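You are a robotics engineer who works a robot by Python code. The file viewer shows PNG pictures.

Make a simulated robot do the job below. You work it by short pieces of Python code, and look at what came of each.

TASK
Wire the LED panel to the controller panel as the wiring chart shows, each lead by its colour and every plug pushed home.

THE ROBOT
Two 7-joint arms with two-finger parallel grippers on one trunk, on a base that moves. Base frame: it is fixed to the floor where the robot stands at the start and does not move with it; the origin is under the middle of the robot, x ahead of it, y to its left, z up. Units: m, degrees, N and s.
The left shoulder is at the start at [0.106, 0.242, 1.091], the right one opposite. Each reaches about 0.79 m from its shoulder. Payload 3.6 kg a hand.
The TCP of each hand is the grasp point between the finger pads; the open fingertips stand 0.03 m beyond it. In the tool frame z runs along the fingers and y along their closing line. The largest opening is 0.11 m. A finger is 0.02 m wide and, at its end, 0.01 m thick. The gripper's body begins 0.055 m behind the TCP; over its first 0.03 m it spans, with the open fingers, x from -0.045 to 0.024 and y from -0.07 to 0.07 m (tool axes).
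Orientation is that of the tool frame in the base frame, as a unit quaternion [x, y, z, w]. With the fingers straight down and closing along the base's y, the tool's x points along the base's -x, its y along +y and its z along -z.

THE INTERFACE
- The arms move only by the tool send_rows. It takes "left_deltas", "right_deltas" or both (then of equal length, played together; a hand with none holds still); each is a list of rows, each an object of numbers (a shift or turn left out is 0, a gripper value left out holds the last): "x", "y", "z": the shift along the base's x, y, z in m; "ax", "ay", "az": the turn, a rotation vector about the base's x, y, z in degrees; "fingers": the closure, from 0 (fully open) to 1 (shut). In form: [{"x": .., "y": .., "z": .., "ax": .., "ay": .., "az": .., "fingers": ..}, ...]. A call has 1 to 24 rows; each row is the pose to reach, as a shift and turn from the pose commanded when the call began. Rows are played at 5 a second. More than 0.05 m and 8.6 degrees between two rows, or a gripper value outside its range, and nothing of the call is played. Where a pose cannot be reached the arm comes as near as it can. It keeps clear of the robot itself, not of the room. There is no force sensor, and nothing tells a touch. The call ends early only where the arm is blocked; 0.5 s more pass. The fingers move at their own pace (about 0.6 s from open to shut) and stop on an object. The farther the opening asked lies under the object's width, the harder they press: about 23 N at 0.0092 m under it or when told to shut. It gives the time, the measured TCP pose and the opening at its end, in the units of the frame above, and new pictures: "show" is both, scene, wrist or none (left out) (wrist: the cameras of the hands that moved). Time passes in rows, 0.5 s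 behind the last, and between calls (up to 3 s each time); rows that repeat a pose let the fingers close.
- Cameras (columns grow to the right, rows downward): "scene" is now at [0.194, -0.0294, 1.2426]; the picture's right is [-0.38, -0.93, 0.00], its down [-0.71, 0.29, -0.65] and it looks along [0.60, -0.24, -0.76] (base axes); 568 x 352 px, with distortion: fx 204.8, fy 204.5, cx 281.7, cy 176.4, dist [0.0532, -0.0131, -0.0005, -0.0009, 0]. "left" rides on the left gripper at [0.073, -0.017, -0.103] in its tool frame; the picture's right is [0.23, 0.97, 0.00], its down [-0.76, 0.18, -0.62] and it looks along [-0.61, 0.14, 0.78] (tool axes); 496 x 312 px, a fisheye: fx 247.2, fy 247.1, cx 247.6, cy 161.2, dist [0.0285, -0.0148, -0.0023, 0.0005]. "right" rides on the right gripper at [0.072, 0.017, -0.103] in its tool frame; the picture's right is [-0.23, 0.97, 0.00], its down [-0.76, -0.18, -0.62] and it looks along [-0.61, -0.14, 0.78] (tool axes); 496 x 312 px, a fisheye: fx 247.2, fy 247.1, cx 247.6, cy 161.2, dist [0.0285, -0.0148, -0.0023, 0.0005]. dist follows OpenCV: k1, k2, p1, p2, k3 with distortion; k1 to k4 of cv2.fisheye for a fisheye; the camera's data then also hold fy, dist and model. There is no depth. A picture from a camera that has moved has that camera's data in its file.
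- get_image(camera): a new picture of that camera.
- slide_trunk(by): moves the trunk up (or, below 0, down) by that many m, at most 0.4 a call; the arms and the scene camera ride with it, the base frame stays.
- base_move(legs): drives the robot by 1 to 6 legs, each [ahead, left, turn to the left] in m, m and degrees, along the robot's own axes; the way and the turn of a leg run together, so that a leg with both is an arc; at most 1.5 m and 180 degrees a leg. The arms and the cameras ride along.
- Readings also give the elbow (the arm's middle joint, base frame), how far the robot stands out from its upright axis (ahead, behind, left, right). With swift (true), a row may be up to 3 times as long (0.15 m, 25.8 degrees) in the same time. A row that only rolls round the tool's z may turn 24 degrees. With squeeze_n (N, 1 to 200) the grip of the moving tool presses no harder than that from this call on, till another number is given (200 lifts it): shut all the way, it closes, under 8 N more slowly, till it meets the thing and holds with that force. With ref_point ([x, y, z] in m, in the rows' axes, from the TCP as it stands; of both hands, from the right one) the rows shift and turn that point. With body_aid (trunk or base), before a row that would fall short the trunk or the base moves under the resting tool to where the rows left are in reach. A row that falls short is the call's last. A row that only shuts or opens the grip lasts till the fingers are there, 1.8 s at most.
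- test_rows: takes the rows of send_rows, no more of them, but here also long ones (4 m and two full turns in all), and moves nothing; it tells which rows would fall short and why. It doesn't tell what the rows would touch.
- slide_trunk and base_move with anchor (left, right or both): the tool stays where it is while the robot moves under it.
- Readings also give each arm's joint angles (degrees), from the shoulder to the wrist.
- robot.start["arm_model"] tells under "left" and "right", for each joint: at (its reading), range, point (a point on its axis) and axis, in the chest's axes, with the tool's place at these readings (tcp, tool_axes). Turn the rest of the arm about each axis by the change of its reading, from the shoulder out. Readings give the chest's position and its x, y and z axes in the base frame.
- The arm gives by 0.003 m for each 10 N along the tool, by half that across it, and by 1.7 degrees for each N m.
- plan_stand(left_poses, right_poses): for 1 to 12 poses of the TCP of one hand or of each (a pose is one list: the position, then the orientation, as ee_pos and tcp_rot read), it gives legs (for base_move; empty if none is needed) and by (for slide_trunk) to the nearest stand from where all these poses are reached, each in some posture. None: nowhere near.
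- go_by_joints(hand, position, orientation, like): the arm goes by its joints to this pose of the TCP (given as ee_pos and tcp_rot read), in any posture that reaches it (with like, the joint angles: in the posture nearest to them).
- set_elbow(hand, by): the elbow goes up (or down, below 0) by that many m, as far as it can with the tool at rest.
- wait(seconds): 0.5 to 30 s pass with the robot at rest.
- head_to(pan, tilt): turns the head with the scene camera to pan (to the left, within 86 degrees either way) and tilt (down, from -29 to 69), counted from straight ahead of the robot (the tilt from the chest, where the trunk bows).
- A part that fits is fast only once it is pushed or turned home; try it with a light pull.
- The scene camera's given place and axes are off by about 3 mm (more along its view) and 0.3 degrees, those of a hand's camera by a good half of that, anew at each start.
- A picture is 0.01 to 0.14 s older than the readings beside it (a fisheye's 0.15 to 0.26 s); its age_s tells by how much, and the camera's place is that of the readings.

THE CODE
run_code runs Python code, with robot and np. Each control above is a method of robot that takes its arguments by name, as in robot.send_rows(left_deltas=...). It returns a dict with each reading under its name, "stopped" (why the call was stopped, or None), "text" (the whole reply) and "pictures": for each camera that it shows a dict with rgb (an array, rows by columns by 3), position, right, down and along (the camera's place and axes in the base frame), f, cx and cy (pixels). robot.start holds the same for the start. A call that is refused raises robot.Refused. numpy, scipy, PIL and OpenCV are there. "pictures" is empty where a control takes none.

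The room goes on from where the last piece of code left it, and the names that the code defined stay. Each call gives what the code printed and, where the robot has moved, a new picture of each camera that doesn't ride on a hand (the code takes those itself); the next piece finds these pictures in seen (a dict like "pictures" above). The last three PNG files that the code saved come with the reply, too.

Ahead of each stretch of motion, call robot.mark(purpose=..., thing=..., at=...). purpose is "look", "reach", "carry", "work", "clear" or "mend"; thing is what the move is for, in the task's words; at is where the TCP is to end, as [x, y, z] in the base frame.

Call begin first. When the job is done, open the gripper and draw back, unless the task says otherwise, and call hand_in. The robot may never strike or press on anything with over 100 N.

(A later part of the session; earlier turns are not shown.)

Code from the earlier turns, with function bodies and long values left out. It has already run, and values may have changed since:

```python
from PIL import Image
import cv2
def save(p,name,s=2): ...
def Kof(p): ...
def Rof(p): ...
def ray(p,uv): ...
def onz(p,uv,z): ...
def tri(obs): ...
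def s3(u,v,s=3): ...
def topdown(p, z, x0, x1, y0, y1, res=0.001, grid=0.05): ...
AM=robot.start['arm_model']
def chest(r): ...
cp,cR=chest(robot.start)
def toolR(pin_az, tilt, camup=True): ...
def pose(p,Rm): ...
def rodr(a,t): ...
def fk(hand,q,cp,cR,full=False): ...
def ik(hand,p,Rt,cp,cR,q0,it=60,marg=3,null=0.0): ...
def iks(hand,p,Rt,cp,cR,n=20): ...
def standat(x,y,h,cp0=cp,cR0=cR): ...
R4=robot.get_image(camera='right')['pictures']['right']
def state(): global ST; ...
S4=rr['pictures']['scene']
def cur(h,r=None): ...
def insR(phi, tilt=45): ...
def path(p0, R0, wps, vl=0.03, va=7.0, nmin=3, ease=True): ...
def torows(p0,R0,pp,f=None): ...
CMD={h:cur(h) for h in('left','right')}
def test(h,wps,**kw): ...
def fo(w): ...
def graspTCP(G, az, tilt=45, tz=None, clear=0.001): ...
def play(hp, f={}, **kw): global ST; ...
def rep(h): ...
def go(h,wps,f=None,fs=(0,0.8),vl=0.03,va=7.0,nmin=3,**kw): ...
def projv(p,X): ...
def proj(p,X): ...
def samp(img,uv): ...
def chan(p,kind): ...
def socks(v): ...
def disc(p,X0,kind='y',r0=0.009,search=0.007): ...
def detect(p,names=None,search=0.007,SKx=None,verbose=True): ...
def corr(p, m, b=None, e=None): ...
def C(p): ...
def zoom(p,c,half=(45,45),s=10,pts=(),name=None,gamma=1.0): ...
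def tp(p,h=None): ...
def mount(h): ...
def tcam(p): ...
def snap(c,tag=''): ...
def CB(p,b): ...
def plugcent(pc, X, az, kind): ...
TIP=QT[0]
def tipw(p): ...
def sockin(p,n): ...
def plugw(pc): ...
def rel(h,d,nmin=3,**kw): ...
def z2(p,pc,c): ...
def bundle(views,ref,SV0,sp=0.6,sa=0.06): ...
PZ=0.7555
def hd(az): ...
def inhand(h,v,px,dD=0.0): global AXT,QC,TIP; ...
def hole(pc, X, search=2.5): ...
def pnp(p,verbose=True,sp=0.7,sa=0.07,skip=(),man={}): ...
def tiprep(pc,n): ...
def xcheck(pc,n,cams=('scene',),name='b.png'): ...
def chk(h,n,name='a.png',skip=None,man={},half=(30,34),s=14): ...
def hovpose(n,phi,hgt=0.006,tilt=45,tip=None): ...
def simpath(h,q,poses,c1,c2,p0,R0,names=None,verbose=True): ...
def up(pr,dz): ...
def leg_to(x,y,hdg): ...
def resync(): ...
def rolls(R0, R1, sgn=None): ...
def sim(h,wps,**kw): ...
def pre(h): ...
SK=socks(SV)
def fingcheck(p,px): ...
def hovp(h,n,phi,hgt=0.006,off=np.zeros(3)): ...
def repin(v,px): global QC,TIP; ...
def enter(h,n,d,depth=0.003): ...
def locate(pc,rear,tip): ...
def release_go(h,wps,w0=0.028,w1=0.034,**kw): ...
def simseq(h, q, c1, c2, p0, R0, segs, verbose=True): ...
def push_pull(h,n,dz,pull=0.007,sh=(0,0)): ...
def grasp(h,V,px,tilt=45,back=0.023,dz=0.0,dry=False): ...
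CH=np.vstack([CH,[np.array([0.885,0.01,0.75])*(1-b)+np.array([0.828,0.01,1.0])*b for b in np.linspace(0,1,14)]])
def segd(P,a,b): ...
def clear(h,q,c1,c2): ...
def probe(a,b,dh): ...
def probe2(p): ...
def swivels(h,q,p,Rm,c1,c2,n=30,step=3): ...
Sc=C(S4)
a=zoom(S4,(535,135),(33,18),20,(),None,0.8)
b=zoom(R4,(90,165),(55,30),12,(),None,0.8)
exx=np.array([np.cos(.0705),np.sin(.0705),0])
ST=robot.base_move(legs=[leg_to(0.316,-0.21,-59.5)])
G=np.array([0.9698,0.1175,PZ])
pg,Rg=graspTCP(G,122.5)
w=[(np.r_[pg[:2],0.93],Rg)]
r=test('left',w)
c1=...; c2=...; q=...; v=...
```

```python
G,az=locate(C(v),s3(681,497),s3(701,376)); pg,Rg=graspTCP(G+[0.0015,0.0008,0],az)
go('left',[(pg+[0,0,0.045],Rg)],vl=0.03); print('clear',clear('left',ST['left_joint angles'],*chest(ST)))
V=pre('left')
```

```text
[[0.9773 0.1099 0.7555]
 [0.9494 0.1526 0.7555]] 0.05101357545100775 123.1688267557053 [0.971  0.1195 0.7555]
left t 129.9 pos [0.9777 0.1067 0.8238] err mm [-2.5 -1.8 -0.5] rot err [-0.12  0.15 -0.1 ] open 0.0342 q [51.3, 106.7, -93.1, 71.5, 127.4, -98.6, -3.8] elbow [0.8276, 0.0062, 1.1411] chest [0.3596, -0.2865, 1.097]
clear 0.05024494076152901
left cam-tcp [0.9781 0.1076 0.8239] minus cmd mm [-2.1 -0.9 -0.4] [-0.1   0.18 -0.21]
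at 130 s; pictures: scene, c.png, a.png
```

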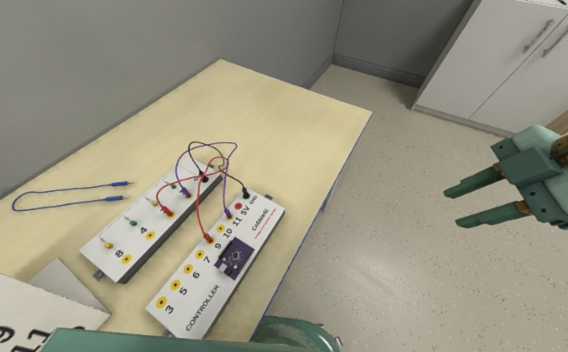

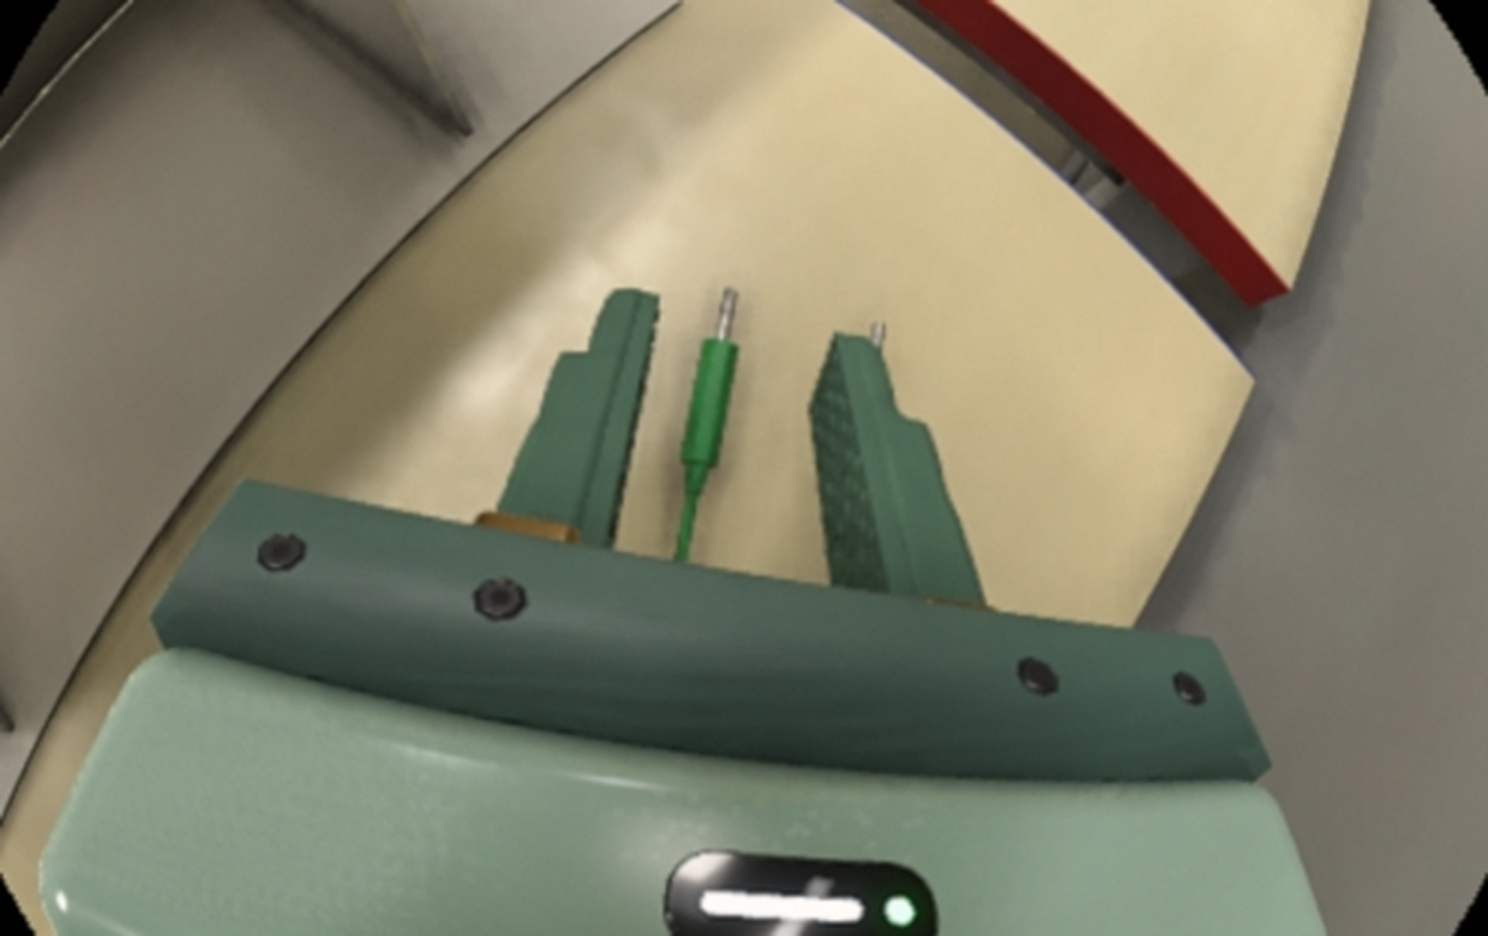

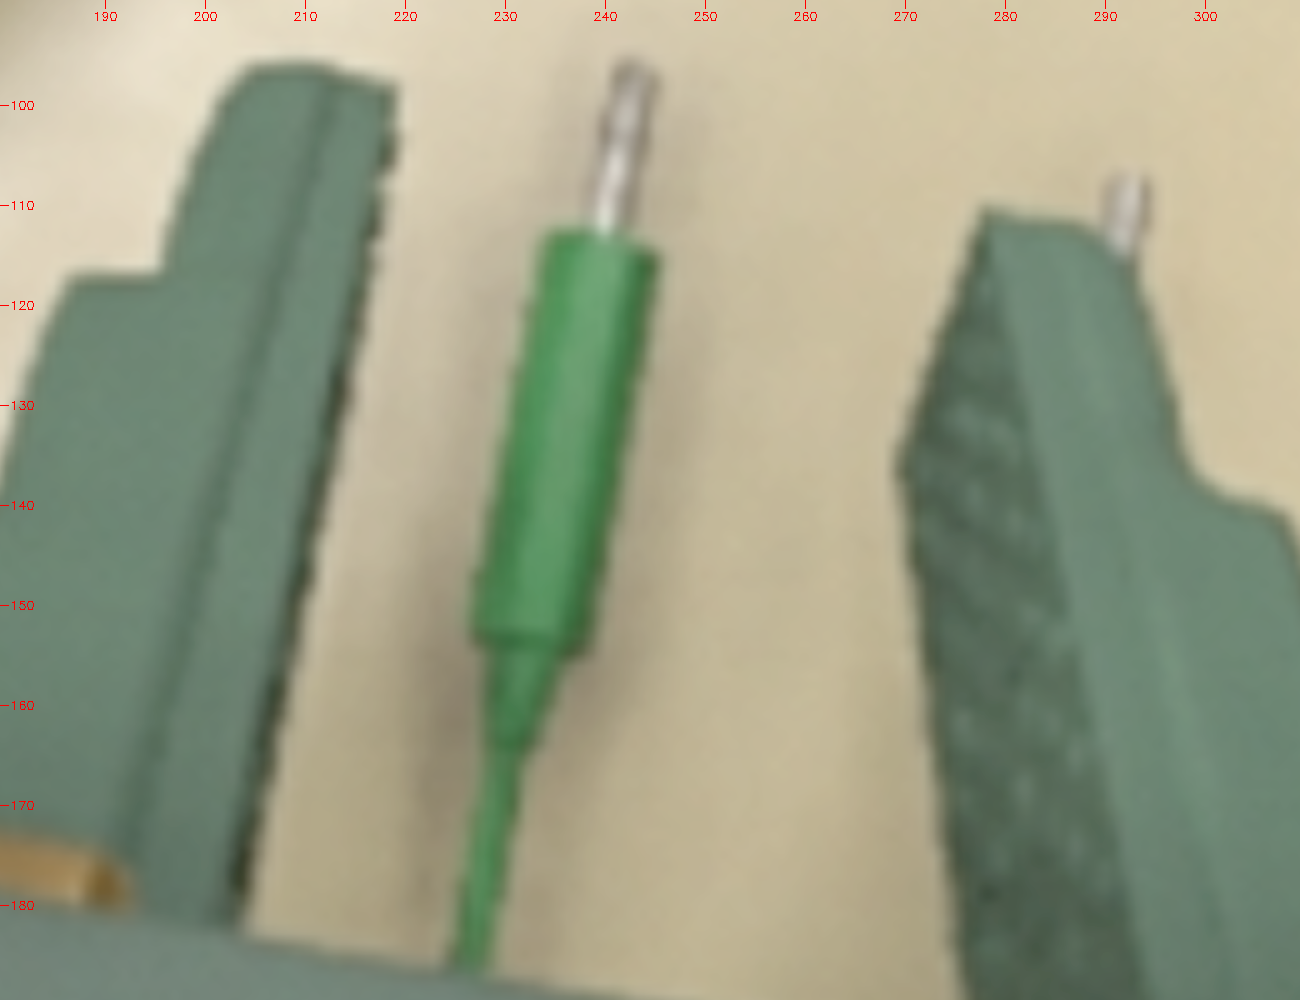

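```python
Vg=grasp('left',V,[(243.0,95.3),(239.6,113.7),(232.3,154.2)],dz=-0.0003); print('clear',clear('left',ST['left_joint angles'],*chest(ST)))
```

```text
[[0.9497 0.1526 0.7555]
 [0.9586 0.1388 0.7555]
 [0.9769 0.1104 0.7555]] [0.0164 0.0338] az 122.75018155748923
pg [0.9802 0.1082 0.7785] from [0.9802 0.1085 0.8243]
left t 131.8 pos [0.9809 0.1078 0.7773] err mm [ 0.7 -0.4 -1.2] rot err [0.23 0.25 0.32] open 0.009 q [50.0, 99.5, -98.1, 64.9, 127.6, -91.8, -6.9] elbow [0.8387, -0.0112, 1.1085] chest [0.3593, -0.2868, 1.097]
left cam-tcp [0.9805 0.107  0.7781] minus cmd mm [ 0.3 -1.2 -0.3] [0.21 0.2  0.22]
clear 0.03147390023802549
at 132 s; pictures: scene, a.png
```

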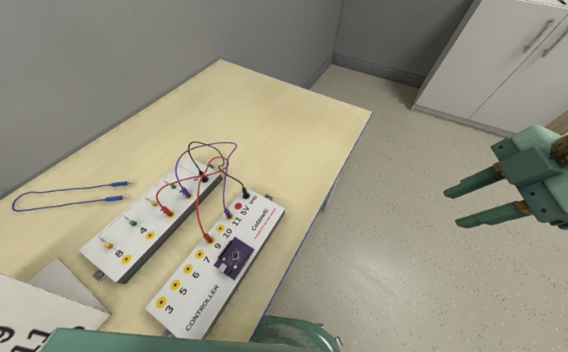

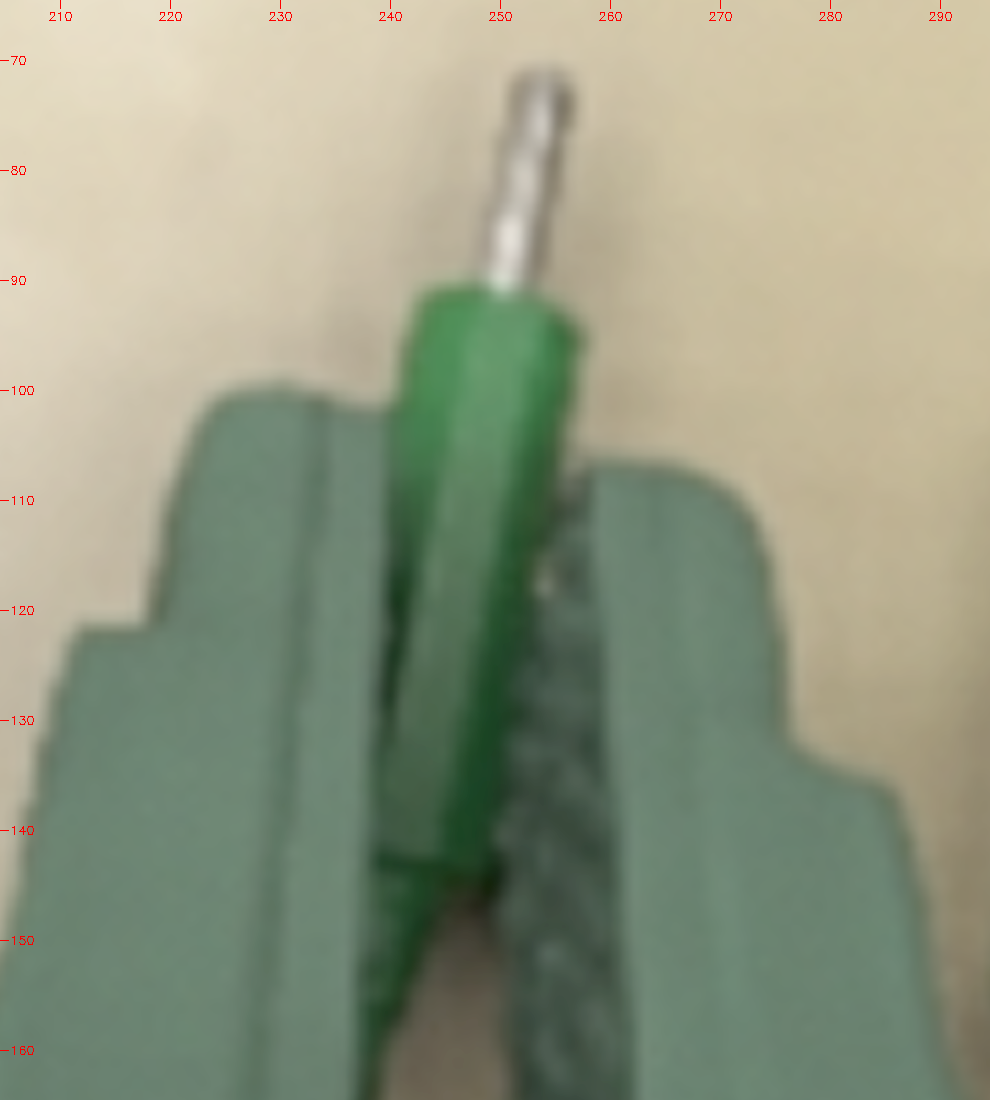

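```python
inhand('left',Vg,[(253.9,70.3),(249.8,92.9),(241.8,144.0)],dD=-0.0004)
def sim(h,wps,stand=None,q0=None,p0=None,every=3,**kw):
    c1,c2=chest(ST) if stand is None else standat(*stand); q=np.array(ST[h+'_joint angles']) if q0 is None else q0; pp=path(*(p0 or CMD[h]),wps,**kw); mc=9;me=0
    for i,(a,b) in enumerate(pp):
        q,e=ik(h,a,b,c1,c2,q,it=14,marg=1); o=fk(h,q,c1,c2,True); cl=clear(h,q,c1,c2); mc=min(mc,cl); me=max(me,e)
        if every and (i%every==every-1 or i==len(pp)-1): print(i,round(e,4),q.round(0),'elb',o[2][3].round(2),'wr',o[2][5].round(2),'tcp',a.round(2),'cl',round(cl,3))
    print('min clear',round(mc,3),'max err',round(me,4)); return q
def ori(az,t):
    # t=+45: pick pose with the pin along az; t=-45: pin down, wrist toward az
    return toolR(az,t)
print(np.abs(ori(140,-45)-insR(140)).max())
p0,R0=CMD['left']
wps=[(p0+[-0.005,0,0.06],R0),(np.array([0.965,0.10,1.05]),ori(122,32)),(np.array([0.955,0.06,1.24]),ori(120,0)),(np.array([0.94,-0.10,1.30]),ori(108,-28)),(np.array([0.885,-0.27,1.30]),ori(92,-42)),(np.array([0.79,-0.32,1.30]),ori(80,-45))]
q=sim('left',wps,vl=0.042); r=test('left',wps,vl=0.042)
def drive_sim(q,tgt,h='left'):
    l=leg_to(*tgt); x0,y0,h0=ST['robot x, y, heading']; pos=np.array([x0,y0,0.]); hh=h0
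    for k in range(1,21):
        pos=pos+rodr([0,0,1],np.radians(hh+l[2]/40))@[l[0]/20,l[1]/20,0]; hh+=l[2]/20
        if k%4==0: a,b=standat(pos[0],pos[1],hh); o=fk(h,q,a,b,True); print(pos[:2].round(3),round(hh),o[0].round(2),o[2][3].round(2),round(clear(h,q,a,b),3),'gap',round(0.424-0.0675*pos[1]-pos[0],3))
drive_sim(q,(0.2,-0.42,3.5))
```

```text
tool [[ 0.0221  0.0015  0.0545]
 [ 0.0103  0.0014  0.0427]
 [-0.0134  0.0019  0.0187]] len [0.0167 0.0338] axis [ 0.7036 -0.0079  0.7106] z [0.7555 0.7555 0.7555]
0.0
2 0.0 [  51.  113.  -89.   76.  128. -102.   -3.] elb [0.81 0.02 1.17] wr [ 1.04 -0.    1.  ] tcp [0.97 0.11 0.86] cl 0.066
5 0.0 [  51.  128.  -76.   82.  138. -114.   -6.] elb [0.76 0.03 1.23] wr [1.03 0.01 1.14] tcp [0.97 0.1  0.98] cl 0.08
8 0.0001 [  49.  140.  -64.   75.  156. -124.  -12.] elb [0.71 0.03 1.28] wr [1.   0.03 1.28] tcp [0.96 0.09 1.11] cl 0.135
11 0.0535 [  52.  145.  -47.   60.  163. -131.  -15.] elb [0.68 0.03 1.29] wr [0.94 0.06 1.43] tcp [0.96 0.07 1.23] cl 0.209
14 0.0861 [  62.  141.  -27.   65.  163. -129.   -2.] elb [0.68 0.06 1.27] wr [0.89 0.05 1.46] tcp [ 0.95 -0.02  1.28] cl 0.206
17 0.0769 [  69.  128.  -13.   79.  163. -121.   15.] elb [0.72 0.06 1.22] wr [ 0.89 -0.02  1.45] tcp [ 0.93 -0.14  1.3 ] cl 0.173
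20 0.0604 [  67.  115.   -3.   92.  163. -112.   24.] elb [0.78 0.03 1.19] wr [ 0.89 -0.11  1.42] tcp [ 0.89 -0.26  1.3 ] cl 0.13
23 0.0335 [  37.  101.   41.  109.  163. -112.   40.] elb [ 0.83 -0.02  1.18] wr [ 0.81 -0.18  1.41] tcp [ 0.81 -0.32  1.3 ] cl 0.1
24 0.0341 [  28.  100.   52.  111.  163. -112.   43.] elb [ 0.84 -0.03  1.17] wr [ 0.8  -0.19  1.41] tcp [ 0.79 -0.32  1.3 ] cl 0.097
min clear 0.038 max err 0.0863
25 rows: left hand would fall short: row 11, 12, 13, 14, 15, 16, 17, 18, 19, 20, 21, 22, 23, 24 (row 11: joint 5 at its end (1 is at the shoulder); short by 0.043 m and 7.0 degrees; another posture of the arm reaches the last pose; with body_aid the robot looks for a place from which the rows are in reach)
[ 0.275 -0.24 ] -47 [ 0.77 -0.26  1.29] [0.75 0.05 1.17] 0.126 gap 0.165
[ 0.242 -0.277] -35 [ 0.73 -0.19  1.29] [0.64 0.11 1.17] 0.196 gap 0.201
[ 0.217 -0.321] -22 [ 0.67 -0.13  1.29] [0.52 0.14 1.17] 0.287 gap 0.228
[ 0.203 -0.37 ] -9 [ 0.6  -0.08  1.29] [0.39 0.15 1.17] 0.326 gap 0.246
[ 0.2  -0.42] 4 [ 0.52 -0.05  1.29] [0.27 0.13 1.17] 0.379 gap 0.252
at 132 s; pictures: scene
```

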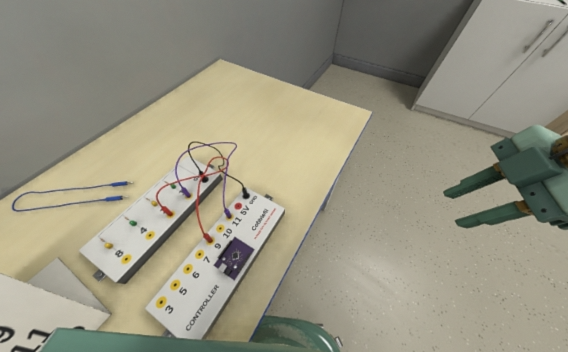

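```python
import itertools
def evalpath(h,wps,c1,c2,q0,pr,vl=0.05,va=9):
    q=np.array(q0,float); rg=np.array(AM[h]['range']); me=0;mc=9;mm=99; ps=[pr]+wps; 
    for (a,Ra),(b,Rb) in zip(ps[:-1],ps[1:]):
        rv=cv2.Rodrigues(Rb@Ra.T)[0].ravel(); n=int(max(np.linalg.norm(b-a)/vl,np.degrees(np.linalg.norm(rv))/va))+1
        for s in np.linspace(0,1,n+1)[1:]:
            q,e=ik(h,a+(b-a)*s,cv2.Rodrigues(rv*s)[0]@Ra,c1,c2,q,it=8,marg=1); me=max(me,e); mm=min(mm,np.minimum(q-rg[:,0],rg[:,1]-q).min())
            if me>0.01: return me,0,0,q
        mc=min(mc,clear(h,q,c1,c2))
    return me,mc,mm,q
c1,c2=chest(ST); q0=ST['left_joint angles']; res=[]
Pw=[p0+[-0.005,0,0.06],np.array([0.965,0.10,1.03]),np.array([0.955,0.05,1.24]),np.array([0.93,-0.14,1.29]),np.array([0.875,-0.28,1.29]),np.array([0.79,-0.32,1.29])]
for (a1,t1),(a2,t2),(a4,t4) in itertools.product([(130,15),(140,0)],[(150,-35),(170,-40),(150,-55),(175,-60)],[(100,-65),(120,-65),(100,-80),(125,-80),(145,-75)]):
    O=[R0,ori(a1,t1),ori(a2,t2),ori((a2+a4)/2+5,(t2+2*t4)/3),ori(a4+10,t4),ori(a4,t4)]
    me,mc,mm,q=evalpath('left',list(zip(Pw,O)),c1,c2,q0,(p0,R0))
    if me<0.003: res.append((round(mm,1),round(mc,3),(a1,t1,a2,t2,a4,t4),q.round(0)))
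for x in sorted(res,key=lambda x:-x[0])[:14]: print(x)
```

```text
(np.float64(1.0), np.float64(0.056), (130, 15, 150, -35, 100, -65), array([ 80., 122., -10., 124., 153., -72.,  29.]))
(np.float64(1.0), np.float64(0.056), (130, 15, 150, -35, 120, -65), array([ 74., 136.,  -4., 130., 141., -65.,  48.]))
(np.float64(1.0), np.float64(0.056), (130, 15, 150, -35, 100, -80), array([103., 117., -28., 133., 138., -61.,  32.]))
(np.float64(1.0), np.float64(0.056), (130, 15, 150, -35, 125, -80), array([ 82., 134.,  -8., 142., 116., -55.,  65.]))
(np.float64(1.0), np.float64(0.056), (130, 15, 150, -35, 145, -75), array([ 66., 146.,   7., 141., 117., -69.,  91.]))
(np.float64(1.0), np.float64(0.056), (130, 15, 170, -40, 100, -65), array([ 84., 111.,  -6., 124., 149., -84.,  42.]))
(np.float64(1.0), np.float64(0.056), (130, 15, 170, -40, 120, -65), array([ 74., 125.,   2., 130., 138., -77.,  59.]))
(np.float64(1.0), np.float64(0.04), (130, 15, 170, -40, 100, -80), array([115., 109., -34., 133., 135., -72.,  41.]))
(np.float64(1.0), np.float64(0.056), (130, 15, 170, -40, 125, -80), array([ 85., 120.,  -4., 142., 116., -74.,  73.]))
(np.float64(1.0), np.float64(0.056), (130, 15, 170, -40, 145, -75), array([ 66., 142.,   9., 141., 117., -74.,  93.]))
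(np.float64(1.0), np.float64(0.056), (130, 15, 150, -55, 100, -65), array([ 81., 121.,  -9., 124., 153., -73.,  30.]))
(np.float64(1.0), np.float64(0.056), (130, 15, 150, -55, 120, -65), array([ 74., 135.,  -3., 130., 141., -66.,  49.]))
(np.float64(1.0), np.float64(0.056), (130, 15, 150, -55, 100, -80), array([104., 116., -28., 133., 137., -62.,  33.]))
(np.float64(1.0), np.float64(0.056), (130, 15, 150, -55, 125, -80), array([ 82., 133.,  -8., 142., 116., -57.,  66.]))
at 132 s; pictures: none, as the robot has not moved
```

```python
O=[R0,ori(132,12),ori(165,-50),ori(140,-60),ori(120,-65),ori(108,-65)]
Pw=[p0+[-0.005,0,0.06],np.array([0.965,0.10,1.03]),np.array([0.955,0.05,1.23]),np.array([0.93,-0.13,1.28]),np.array([0.875,-0.27,1.28]),np.array([0.79,-0.315,1.28])]
wps=list(zip(Pw,O))
q=sim('left',wps,vl=0.045,va=8,every=2); r=test('left',wps,vl=0.045,va=8)
stR=(0.2,-0.42,3.5); drive_sim(q,stR)
pr=fk('left',q,*standat(*stR)); print(pr)
hov,Ri=hovp('left','L4',138)
w2=[(np.array([0.53,-0.10,1.19]),ori(165,-62)),(np.array([0.62,-0.2,1.15]),ori(155,-55)),(np.array([0.705,-0.29,1.02]),ori(142,-47)),(hov+[-0.002,0.002,0.04],Ri),(hov,Ri)]
sim('left',w2,stand=stR,q0=q,p0=pr)
```

```text
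1 0.0 [ 51. 106. -93.  71. 127. -98.  -4.] elb [0.83 0.   1.14] wr [ 1.05 -0.    0.96] tcp [0.98 0.11 0.82] cl 0.049
3 0.0 [  54.  121.  -86.   80.  133. -101.   -6.] elb [0.78 0.04 1.2 ] wr [1.03 0.02 1.06] tcp [0.97 0.11 0.9 ] cl 0.073
5 0.0 [  57.  133.  -79.   81.  144. -106.   -9.] elb [0.73 0.05 1.24] wr [1.01 0.05 1.17] tcp [0.97 0.1  0.99] cl 0.08
7 0.0 [  60.  141.  -73.   79.  153. -107.   -9.] elb [0.69 0.06 1.25] wr [0.98 0.08 1.24] tcp [0.96 0.1  1.05] cl 0.11
9 0.0 [  66.  146.  -67.   80.  154. -108.   -3.] elb [0.66 0.08 1.25] wr [0.94 0.09 1.29] tcp [0.96 0.09 1.1 ] cl 0.129
11 0.0 [  79.  146.  -56.   82.  150. -115.   12.] elb [0.64 0.1  1.21] wr [0.9  0.1  1.32] tcp [0.96 0.09 1.14] cl 0.155
13 0.0 [  88.  146.  -47.   86.  146. -114.   22.] elb [0.63 0.11 1.18] wr [0.87 0.11 1.35] tcp [0.96 0.07 1.18] cl 0.178
15 0.0 [  94.  146.  -42.   92.  139. -108.   31.] elb [0.62 0.12 1.15] wr [0.83 0.1  1.35] tcp [0.96 0.06 1.21] cl 0.194
17 0.0 [  98.  145.  -37.   96.  137. -104.   33.] elb [0.63 0.12 1.14] wr [0.81 0.08 1.36] tcp [0.95 0.03 1.24] cl 0.186
19 0.0 [  96.  141.  -32.  102.  141. -100.   35.] elb [0.65 0.12 1.15] wr [0.81 0.03 1.37] tcp [ 0.94 -0.05  1.27] cl 0.174
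21 0.0 [ 94. 134. -28. 110. 140. -93.  38.] elb [0.68 0.11 1.15] wr [ 0.8  -0.03  1.37] tcp [ 0.93 -0.13  1.28] cl 0.152
23 0.0 [ 92. 127. -24. 116. 139. -87.  40.] elb [0.71 0.09 1.15] wr [ 0.8  -0.08  1.37] tcp [ 0.91 -0.22  1.28] cl 0.129
25 0.0 [ 90. 121. -19. 122. 138. -82.  42.] elb [0.74 0.08 1.16] wr [ 0.79 -0.13  1.36] tcp [ 0.87 -0.28  1.28] cl 0.113
27 0.0 [ 85. 118. -10. 128. 143. -79.  45.] elb [0.75 0.07 1.17] wr [ 0.75 -0.15  1.36] tcp [ 0.8  -0.31  1.28] cl 0.117
28 0.0 [ 84. 118.  -8. 129. 144. -79.  45.] elb [0.75 0.07 1.17] wr [ 0.74 -0.15  1.36] tcp [ 0.79 -0.32  1.28] cl 0.12
min clear 0.038 max err 0.0003
29 rows: every row is in reach
[ 0.275 -0.24 ] -47 [ 0.76 -0.24  1.28] [0.64 0.13 1.17] 0.189 gap 0.165
[ 0.242 -0.277] -35 [ 0.71 -0.17  1.28] [0.52 0.16 1.17] 0.256 gap 0.201
[ 0.217 -0.321] -22 [ 0.65 -0.11  1.28] [0.39 0.17 1.17] 0.285 gap 0.228
[ 0.203 -0.37 ] -9 [ 0.58 -0.07  1.28] [0.27 0.15 1.17] 0.329 gap 0.246
[ 0.2  -0.42] 4 [ 0.5  -0.04  1.28] [0.15 0.1  1.17] 0.387 gap 0.252
(array([ 0.505 , -0.0419,  1.2783]), array([[-0.4196,  0.148 ,  0.8955],
       [ 0.0624,  0.989 , -0.1342],
       [-0.9055, -0.0005, -0.4242]]))
2 0.0 [ 92. 116. -19. 140. 138. -73.  48.] elb [0.15 0.1  1.15] wr [ 0.35 -0.04  1.31] tcp [ 0.52 -0.07  1.22] cl 0.345
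5 0.0136 [ 67. 105.  -1. 143. 130. -72.  56.] elb [0.23 0.13 1.16] wr [ 0.4  -0.07  1.29] tcp [ 0.55 -0.13  1.18] cl 0.294
8 0.0001 [ 23. 121.  27. 142. 111. -46.  59.] elb [0.27 0.09 1.26] wr [ 0.47 -0.13  1.26] tcp [ 0.61 -0.19  1.16] cl 0.231
11 0.0 [  2. 134.  34. 137.  95. -31.  64.] elb [0.35 0.04 1.31] wr [ 0.53 -0.17  1.23] tcp [ 0.66 -0.24  1.11] cl 0.168
14 0.0 [-18. 143.  39. 130.  76. -26.  73.] elb [0.44 0.01 1.3 ] wr [ 0.59 -0.2   1.17] tcp [ 0.7  -0.28  1.04] cl 0.12
17 0.0 [-38. 145.  46. 127.  58. -31.  84.] elb [0.5  0.   1.24] wr [ 0.61 -0.22  1.09] tcp [ 0.71 -0.31  0.96] cl 0.072
20 0.0001 [-57. 146.  50. 121.  43. -36.  88.] elb [ 0.54 -0.    1.16] wr [ 0.62 -0.23  1.01] tcp [ 0.72 -0.32  0.87] cl 0.031
22 0.0002 [-64. 146.  52. 119.  39. -37.  89.] elb [ 0.55 -0.    1.13] wr [ 0.62 -0.23  0.98] tcp [ 0.72 -0.32  0.84] cl 0.019
min clear 0.019 max err 0.0136
at 132 s; pictures: scene
```

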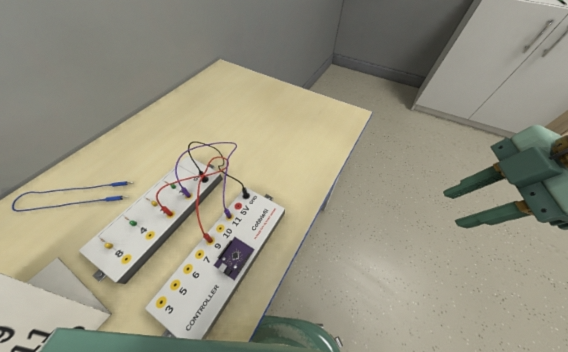

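```python
robot.mark(purpose="carry",thing="green lead out from behind the chart, to LED socket 4",at=[float(x) for x in hov])
w1=wps[:2]+[(np.array([0.955,0.04,1.255]),O[2])]
r=test('left',w1,vl=0.036,va=7)
if 'every row' in r['text']:
    go('left',w1,vl=0.036,va=7)
    v=snap('left'); save(v,'a.png',3); print('clear',clear('left',ST['left_joint angles'],*chest(ST)))
```

```text
19 rows: every row is in reach
left t 136.0 pos [0.9531 0.0405 1.254 ] err mm [-1.9  0.5 -1. ] rot err [0.02 0.12 0.04] open 0.009 q [101.6, 135.0, -28.3, 94.3, 135.2, -124.5, 49.5] elbow [0.6742, 0.1169, 1.1252] chest [0.3623, -0.2872, 1.0961]
left cam-tcp [0.9549 0.0389 1.2545] minus cmd mm [-0.1 -1.1 -0.5] [0.06 0.24 0.18]
clear 0.13635689991101468
at 136 s; pictures: scene, a.png
```

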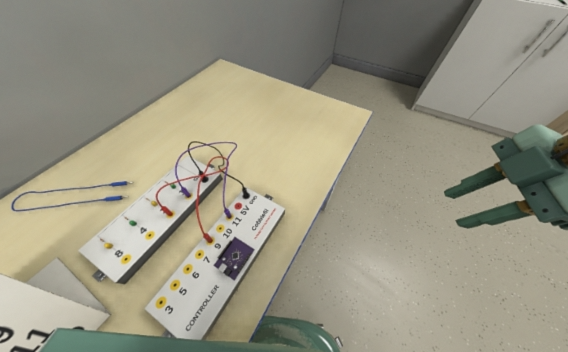

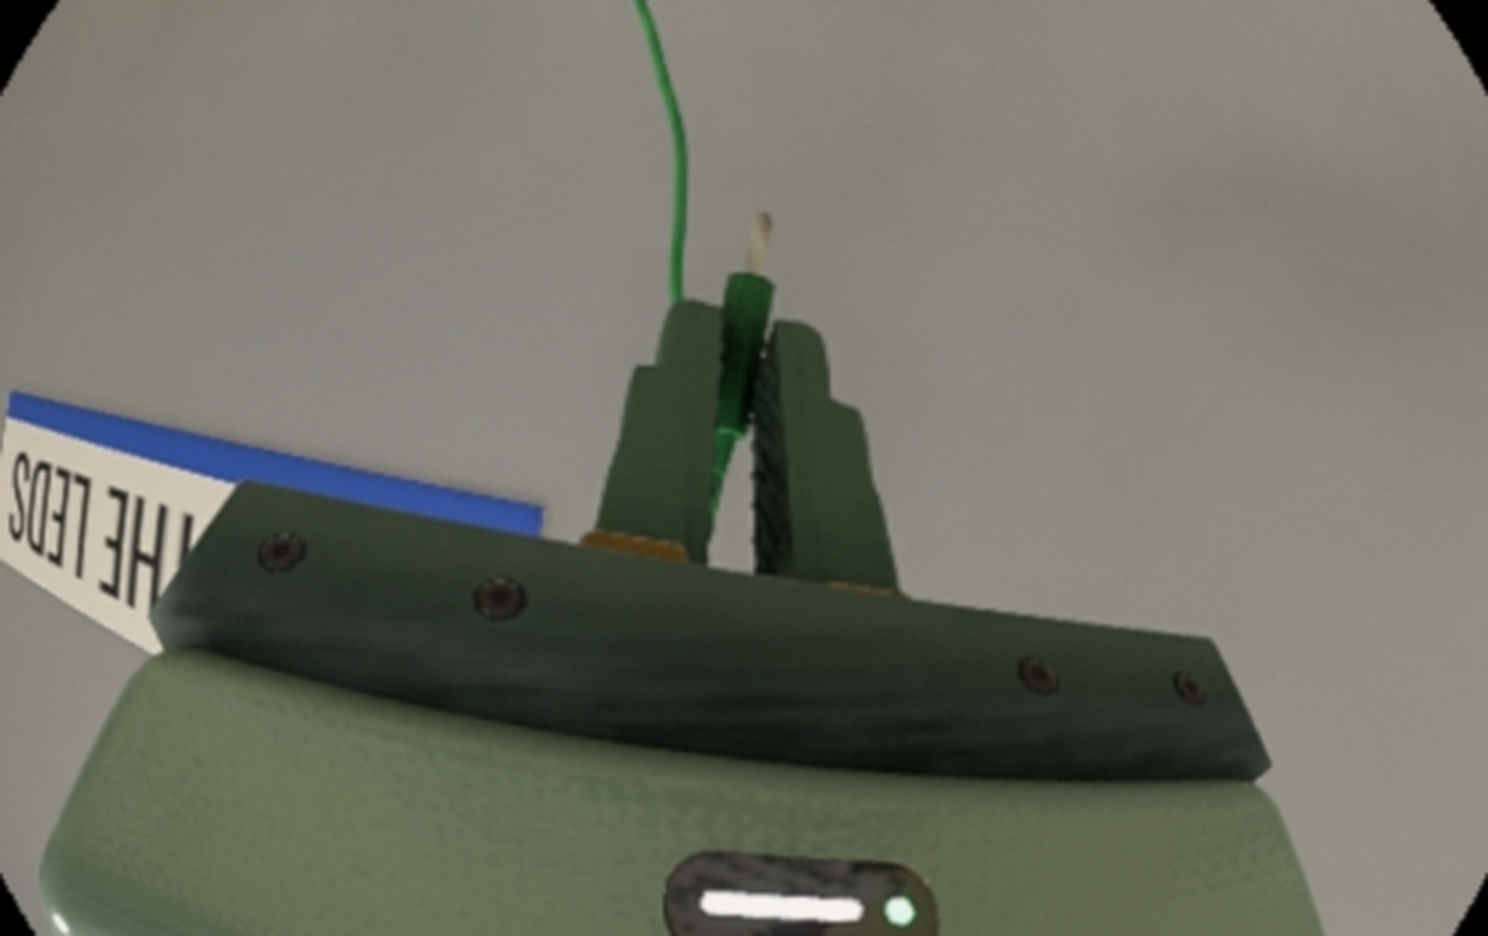

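```python
import inspect
S=snap('scene'); save(S,'a.png',3)
L=snap('left'); save(L,'b.png',3)
print({k:v for k,v in ST.items() if k not in('pictures','text')})
print(wps)
```

```text
left cam-tcp [0.9548 0.0388 1.2544] minus cmd mm [-0.2 -1.2 -0.6] [0.11 0.27 0.12]
{'stopped': None, 't': 136.0, 'left_ee_pos': [0.9531, 0.0405, 1.254], 'left_tcp_rot': [0.118, 0.899, -0.055, 0.418], 'left_opening': 0.009, 'left_joint angles': [101.6, 135.0, -28.3, 94.3, 135.2, -124.5, 49.5], 'left_elbow': [0.6742, 0.1169, 1.1252], 'right_ee_pos': [0.2692, -0.6627, 0.9503], 'right_tcp_rot': [-0.254, 0.951, 0.045, 0.17], 'right_opening': 0.0404, 'right_joint angles': [66.8, 79.6, -41.5, 136.3, 138.5, -103.9, -2.0], 'right_elbow': [-0.0611, -0.6379, 1.0626], "left joints allow a turn about the tool's z of": [250.0, -130.0], 'trunk travel left (down, up)': [-0.209, 0.554], 'robot x, y, heading': [0.3159, -0.2105, -59.9], 'stands out': [0.422, 0.305, 0.708, 0.616], 'chest position': [0.3623, -0.2872, 1.0961], 'chest axes': [[0.4855, -0.8405, -0.2406], [0.8659, 0.5002, -0.0002], [0.1205, -0.2083, 0.9706]], 'head pan, tilt': [5.0, 56.0]}
[(array([0.9752, 0.1082, 0.8385]), array([[-0.3825,  0.841 , -0.3825],
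       [ 0.5947,  0.541 ,  0.5947],
       [ 0.7071,  0.    , -0.7071]])), (array([0.965, 0.1  , 1.03 ]), array([[-0.6545,  0.7431, -0.1391],
       [ 0.7269,  0.6691,  0.1545],
       [ 0.2079,  0.    , -0.9781]])), (array([0.955, 0.05 , 1.23 ]), array([[-0.6209,  0.2588,  0.7399],
       [ 0.1664,  0.9659, -0.1983],
       [-0.766 ,  0.    , -0.6428]])), (array([ 0.93, -0.13,  1.28]), array([[-0.383 ,  0.6428,  0.6634],
       [ 0.3214,  0.766 , -0.5567],
       [-0.866 , -0.    , -0.5   ]])), (array([ 0.875, -0.27 ,  1.28 ]), array([[-0.2113,  0.866 ,  0.4532],
       [ 0.366 ,  0.5   , -0.7849],
       [-0.9063, -0.    , -0.4226]])), (array([ 0.79 , -0.315,  1.28 ]), array([[-0.1306,  0.9511,  0.2801],
       [ 0.4019,  0.309 , -0.8619],
       [-0.9063,  0.    , -0.4226]]))]
at 140 s; pictures: a.png, b.png
```

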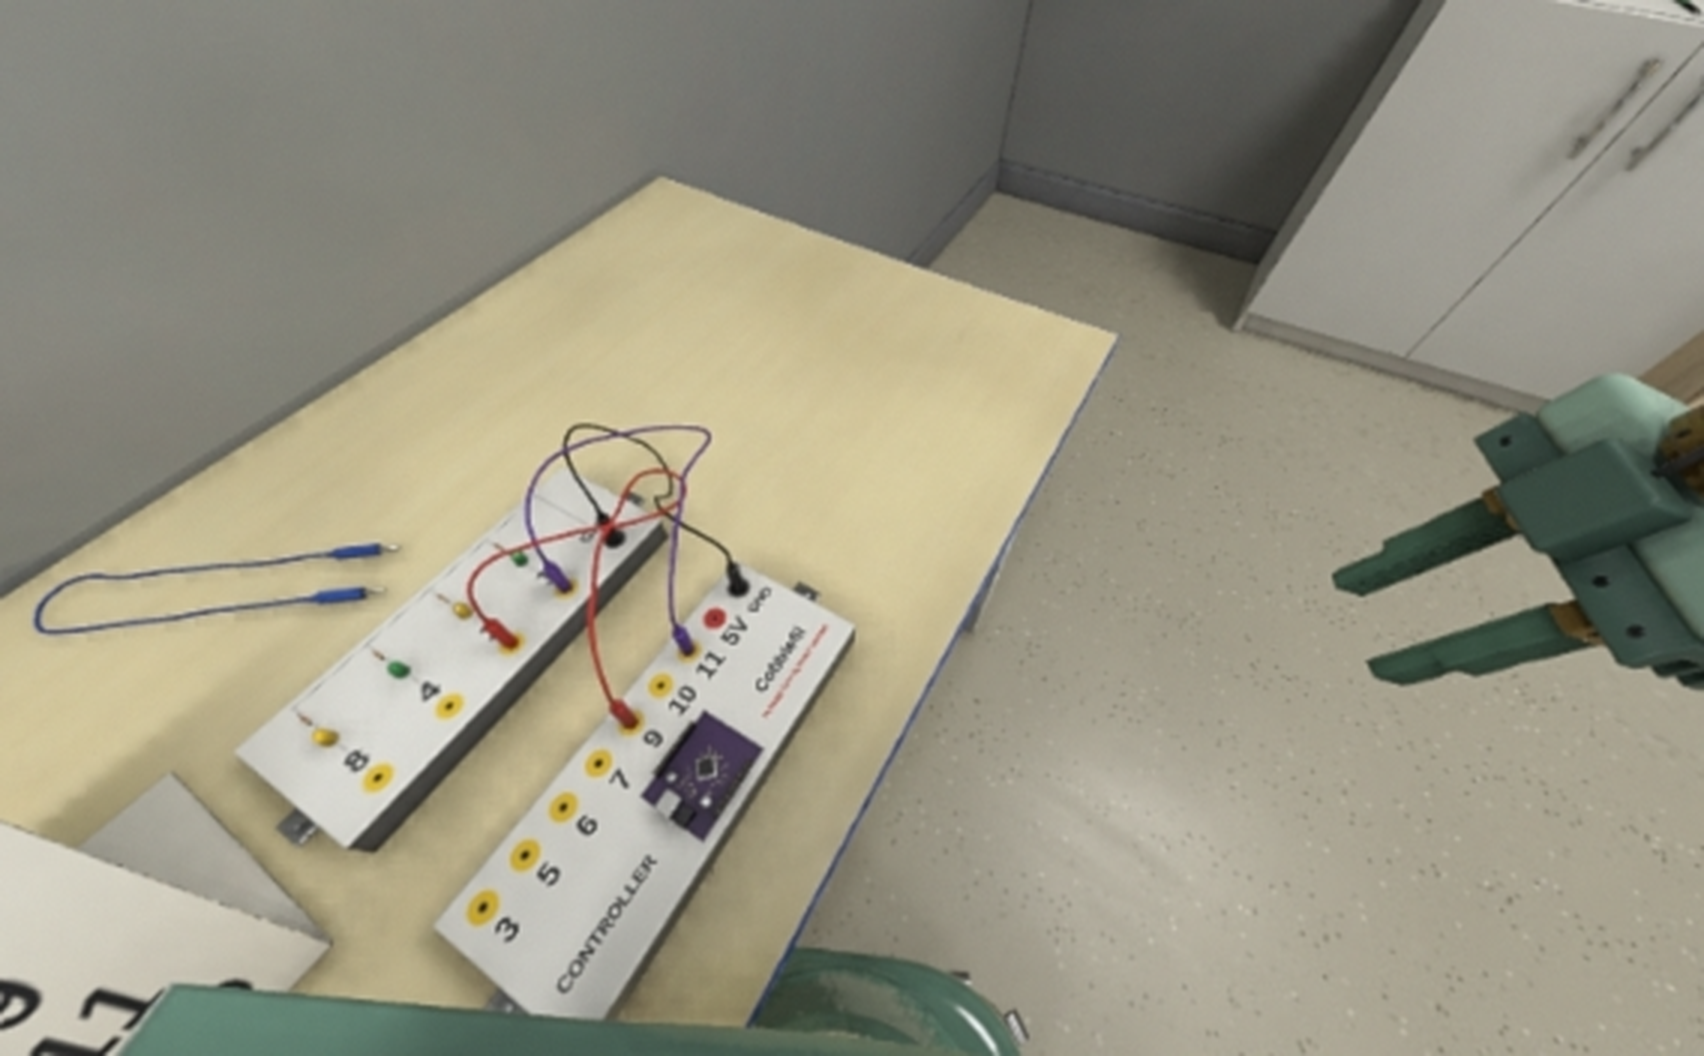

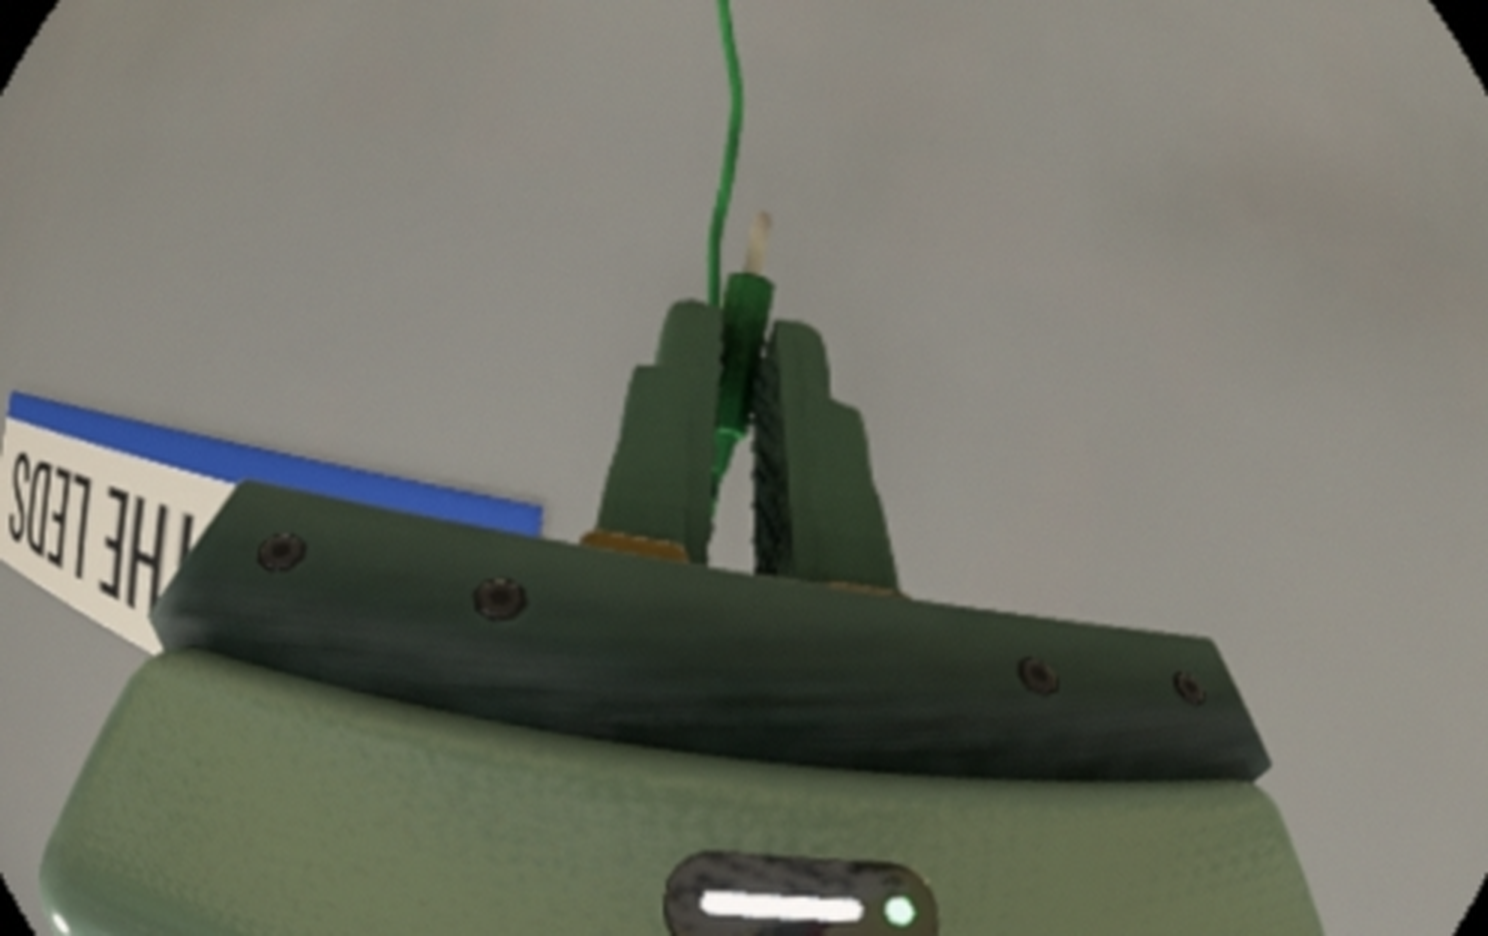

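```python
Rr=snap('right'); save(Rr,'a.png',3)
print(CH)
q1=sim('left',wps[3:],vl=0.035)
for k,v in SK.items(): print(k,v.round(4))
print(TIP,AXT)
print(AM['left']['range'])
print(cp,cR)
```

```text
right cam-tcp [ 0.2696 -0.6617  0.95  ] minus cmd mm [ 1.   0.1 -0.3] [ 0.06  0.02 -0.03]
[[ 0.69   -0.2     0.75  ]
 [ 0.6994 -0.2002  0.7678]
 [ 0.7089 -0.2004  0.7855]
 ...
 [ 0.8368  0.01    0.9615]
 [ 0.8324  0.01    0.9808]
 [ 0.828   0.01    1.    ]]
2 0.0 [ 102.  131.  -26.  100.  139. -121.   51.] elb [0.69 0.11 1.13] wr [0.81 0.04 1.38] tcp [ 0.95 -0.03  1.27] cl 0.122
5 0.0 [ 104.  124.  -24.  109.  140. -114.   52.] elb [0.73 0.09 1.12] wr [ 0.8  -0.02  1.38] tcp [ 0.93 -0.12  1.28] cl 0.091
8 0.0 [ 104.  114.  -23.  117.  138. -107.   54.] elb [0.77 0.06 1.12] wr [ 0.8  -0.08  1.37] tcp [ 0.91 -0.22  1.28] cl 0.066
11 0.0 [ 101.  105.  -19.  123.  138. -102.   58.] elb [0.81 0.03 1.12] wr [ 0.78 -0.13  1.36] tcp [ 0.86 -0.29  1.28] cl 0.058
14 0.0001 [  86.   98.    2.  129.  144. -103.   66.] elb [0.83 0.   1.13] wr [ 0.74 -0.15  1.36] tcp [ 0.79 -0.32  1.28] cl 0.066
min clear 0.057 max err 0.0002
C3 [ 0.6154 -0.275   0.7823]
C5 [ 0.6176 -0.3069  0.7823]
C6 [ 0.6199 -0.3387  0.7823]
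C7 [ 0.6222 -0.3706  0.7823]
C9 [ 0.6245 -0.4024  0.7823]
C10 [ 0.6268 -0.4343  0.7823]
C11 [ 0.6291 -0.4661  0.7823]
C5V [ 0.6314 -0.498   0.7823]
CG [ 0.6336 -0.5298  0.7823]
L8 [ 0.7359 -0.2827  0.7824]
L4 [ 0.7398 -0.3384  0.7824]
L2 [ 0.7438 -0.3941  0.7824]
L1 [ 0.7478 -0.4498  0.7824]
LG [ 0.7518 -0.5055  0.7824]
[0.0221 0.0015 0.0545] [ 0.7036 -0.0079  0.7106]
[[-66.0, 170.0], [-23.0, 147.0], [-147.0, 147.0], [2.0, 144.0], [-164.0, 164.0], [-164.0, 164.0], [-172.0, 172.0]]
[ 0.0873 -0.0001  1.0958] [[ 0.9704  0.      0.2415]
 [ 0.      1.     -0.0002]
 [-0.2415  0.0002  0.9704]]
at 142 s; pictures: a.png
```

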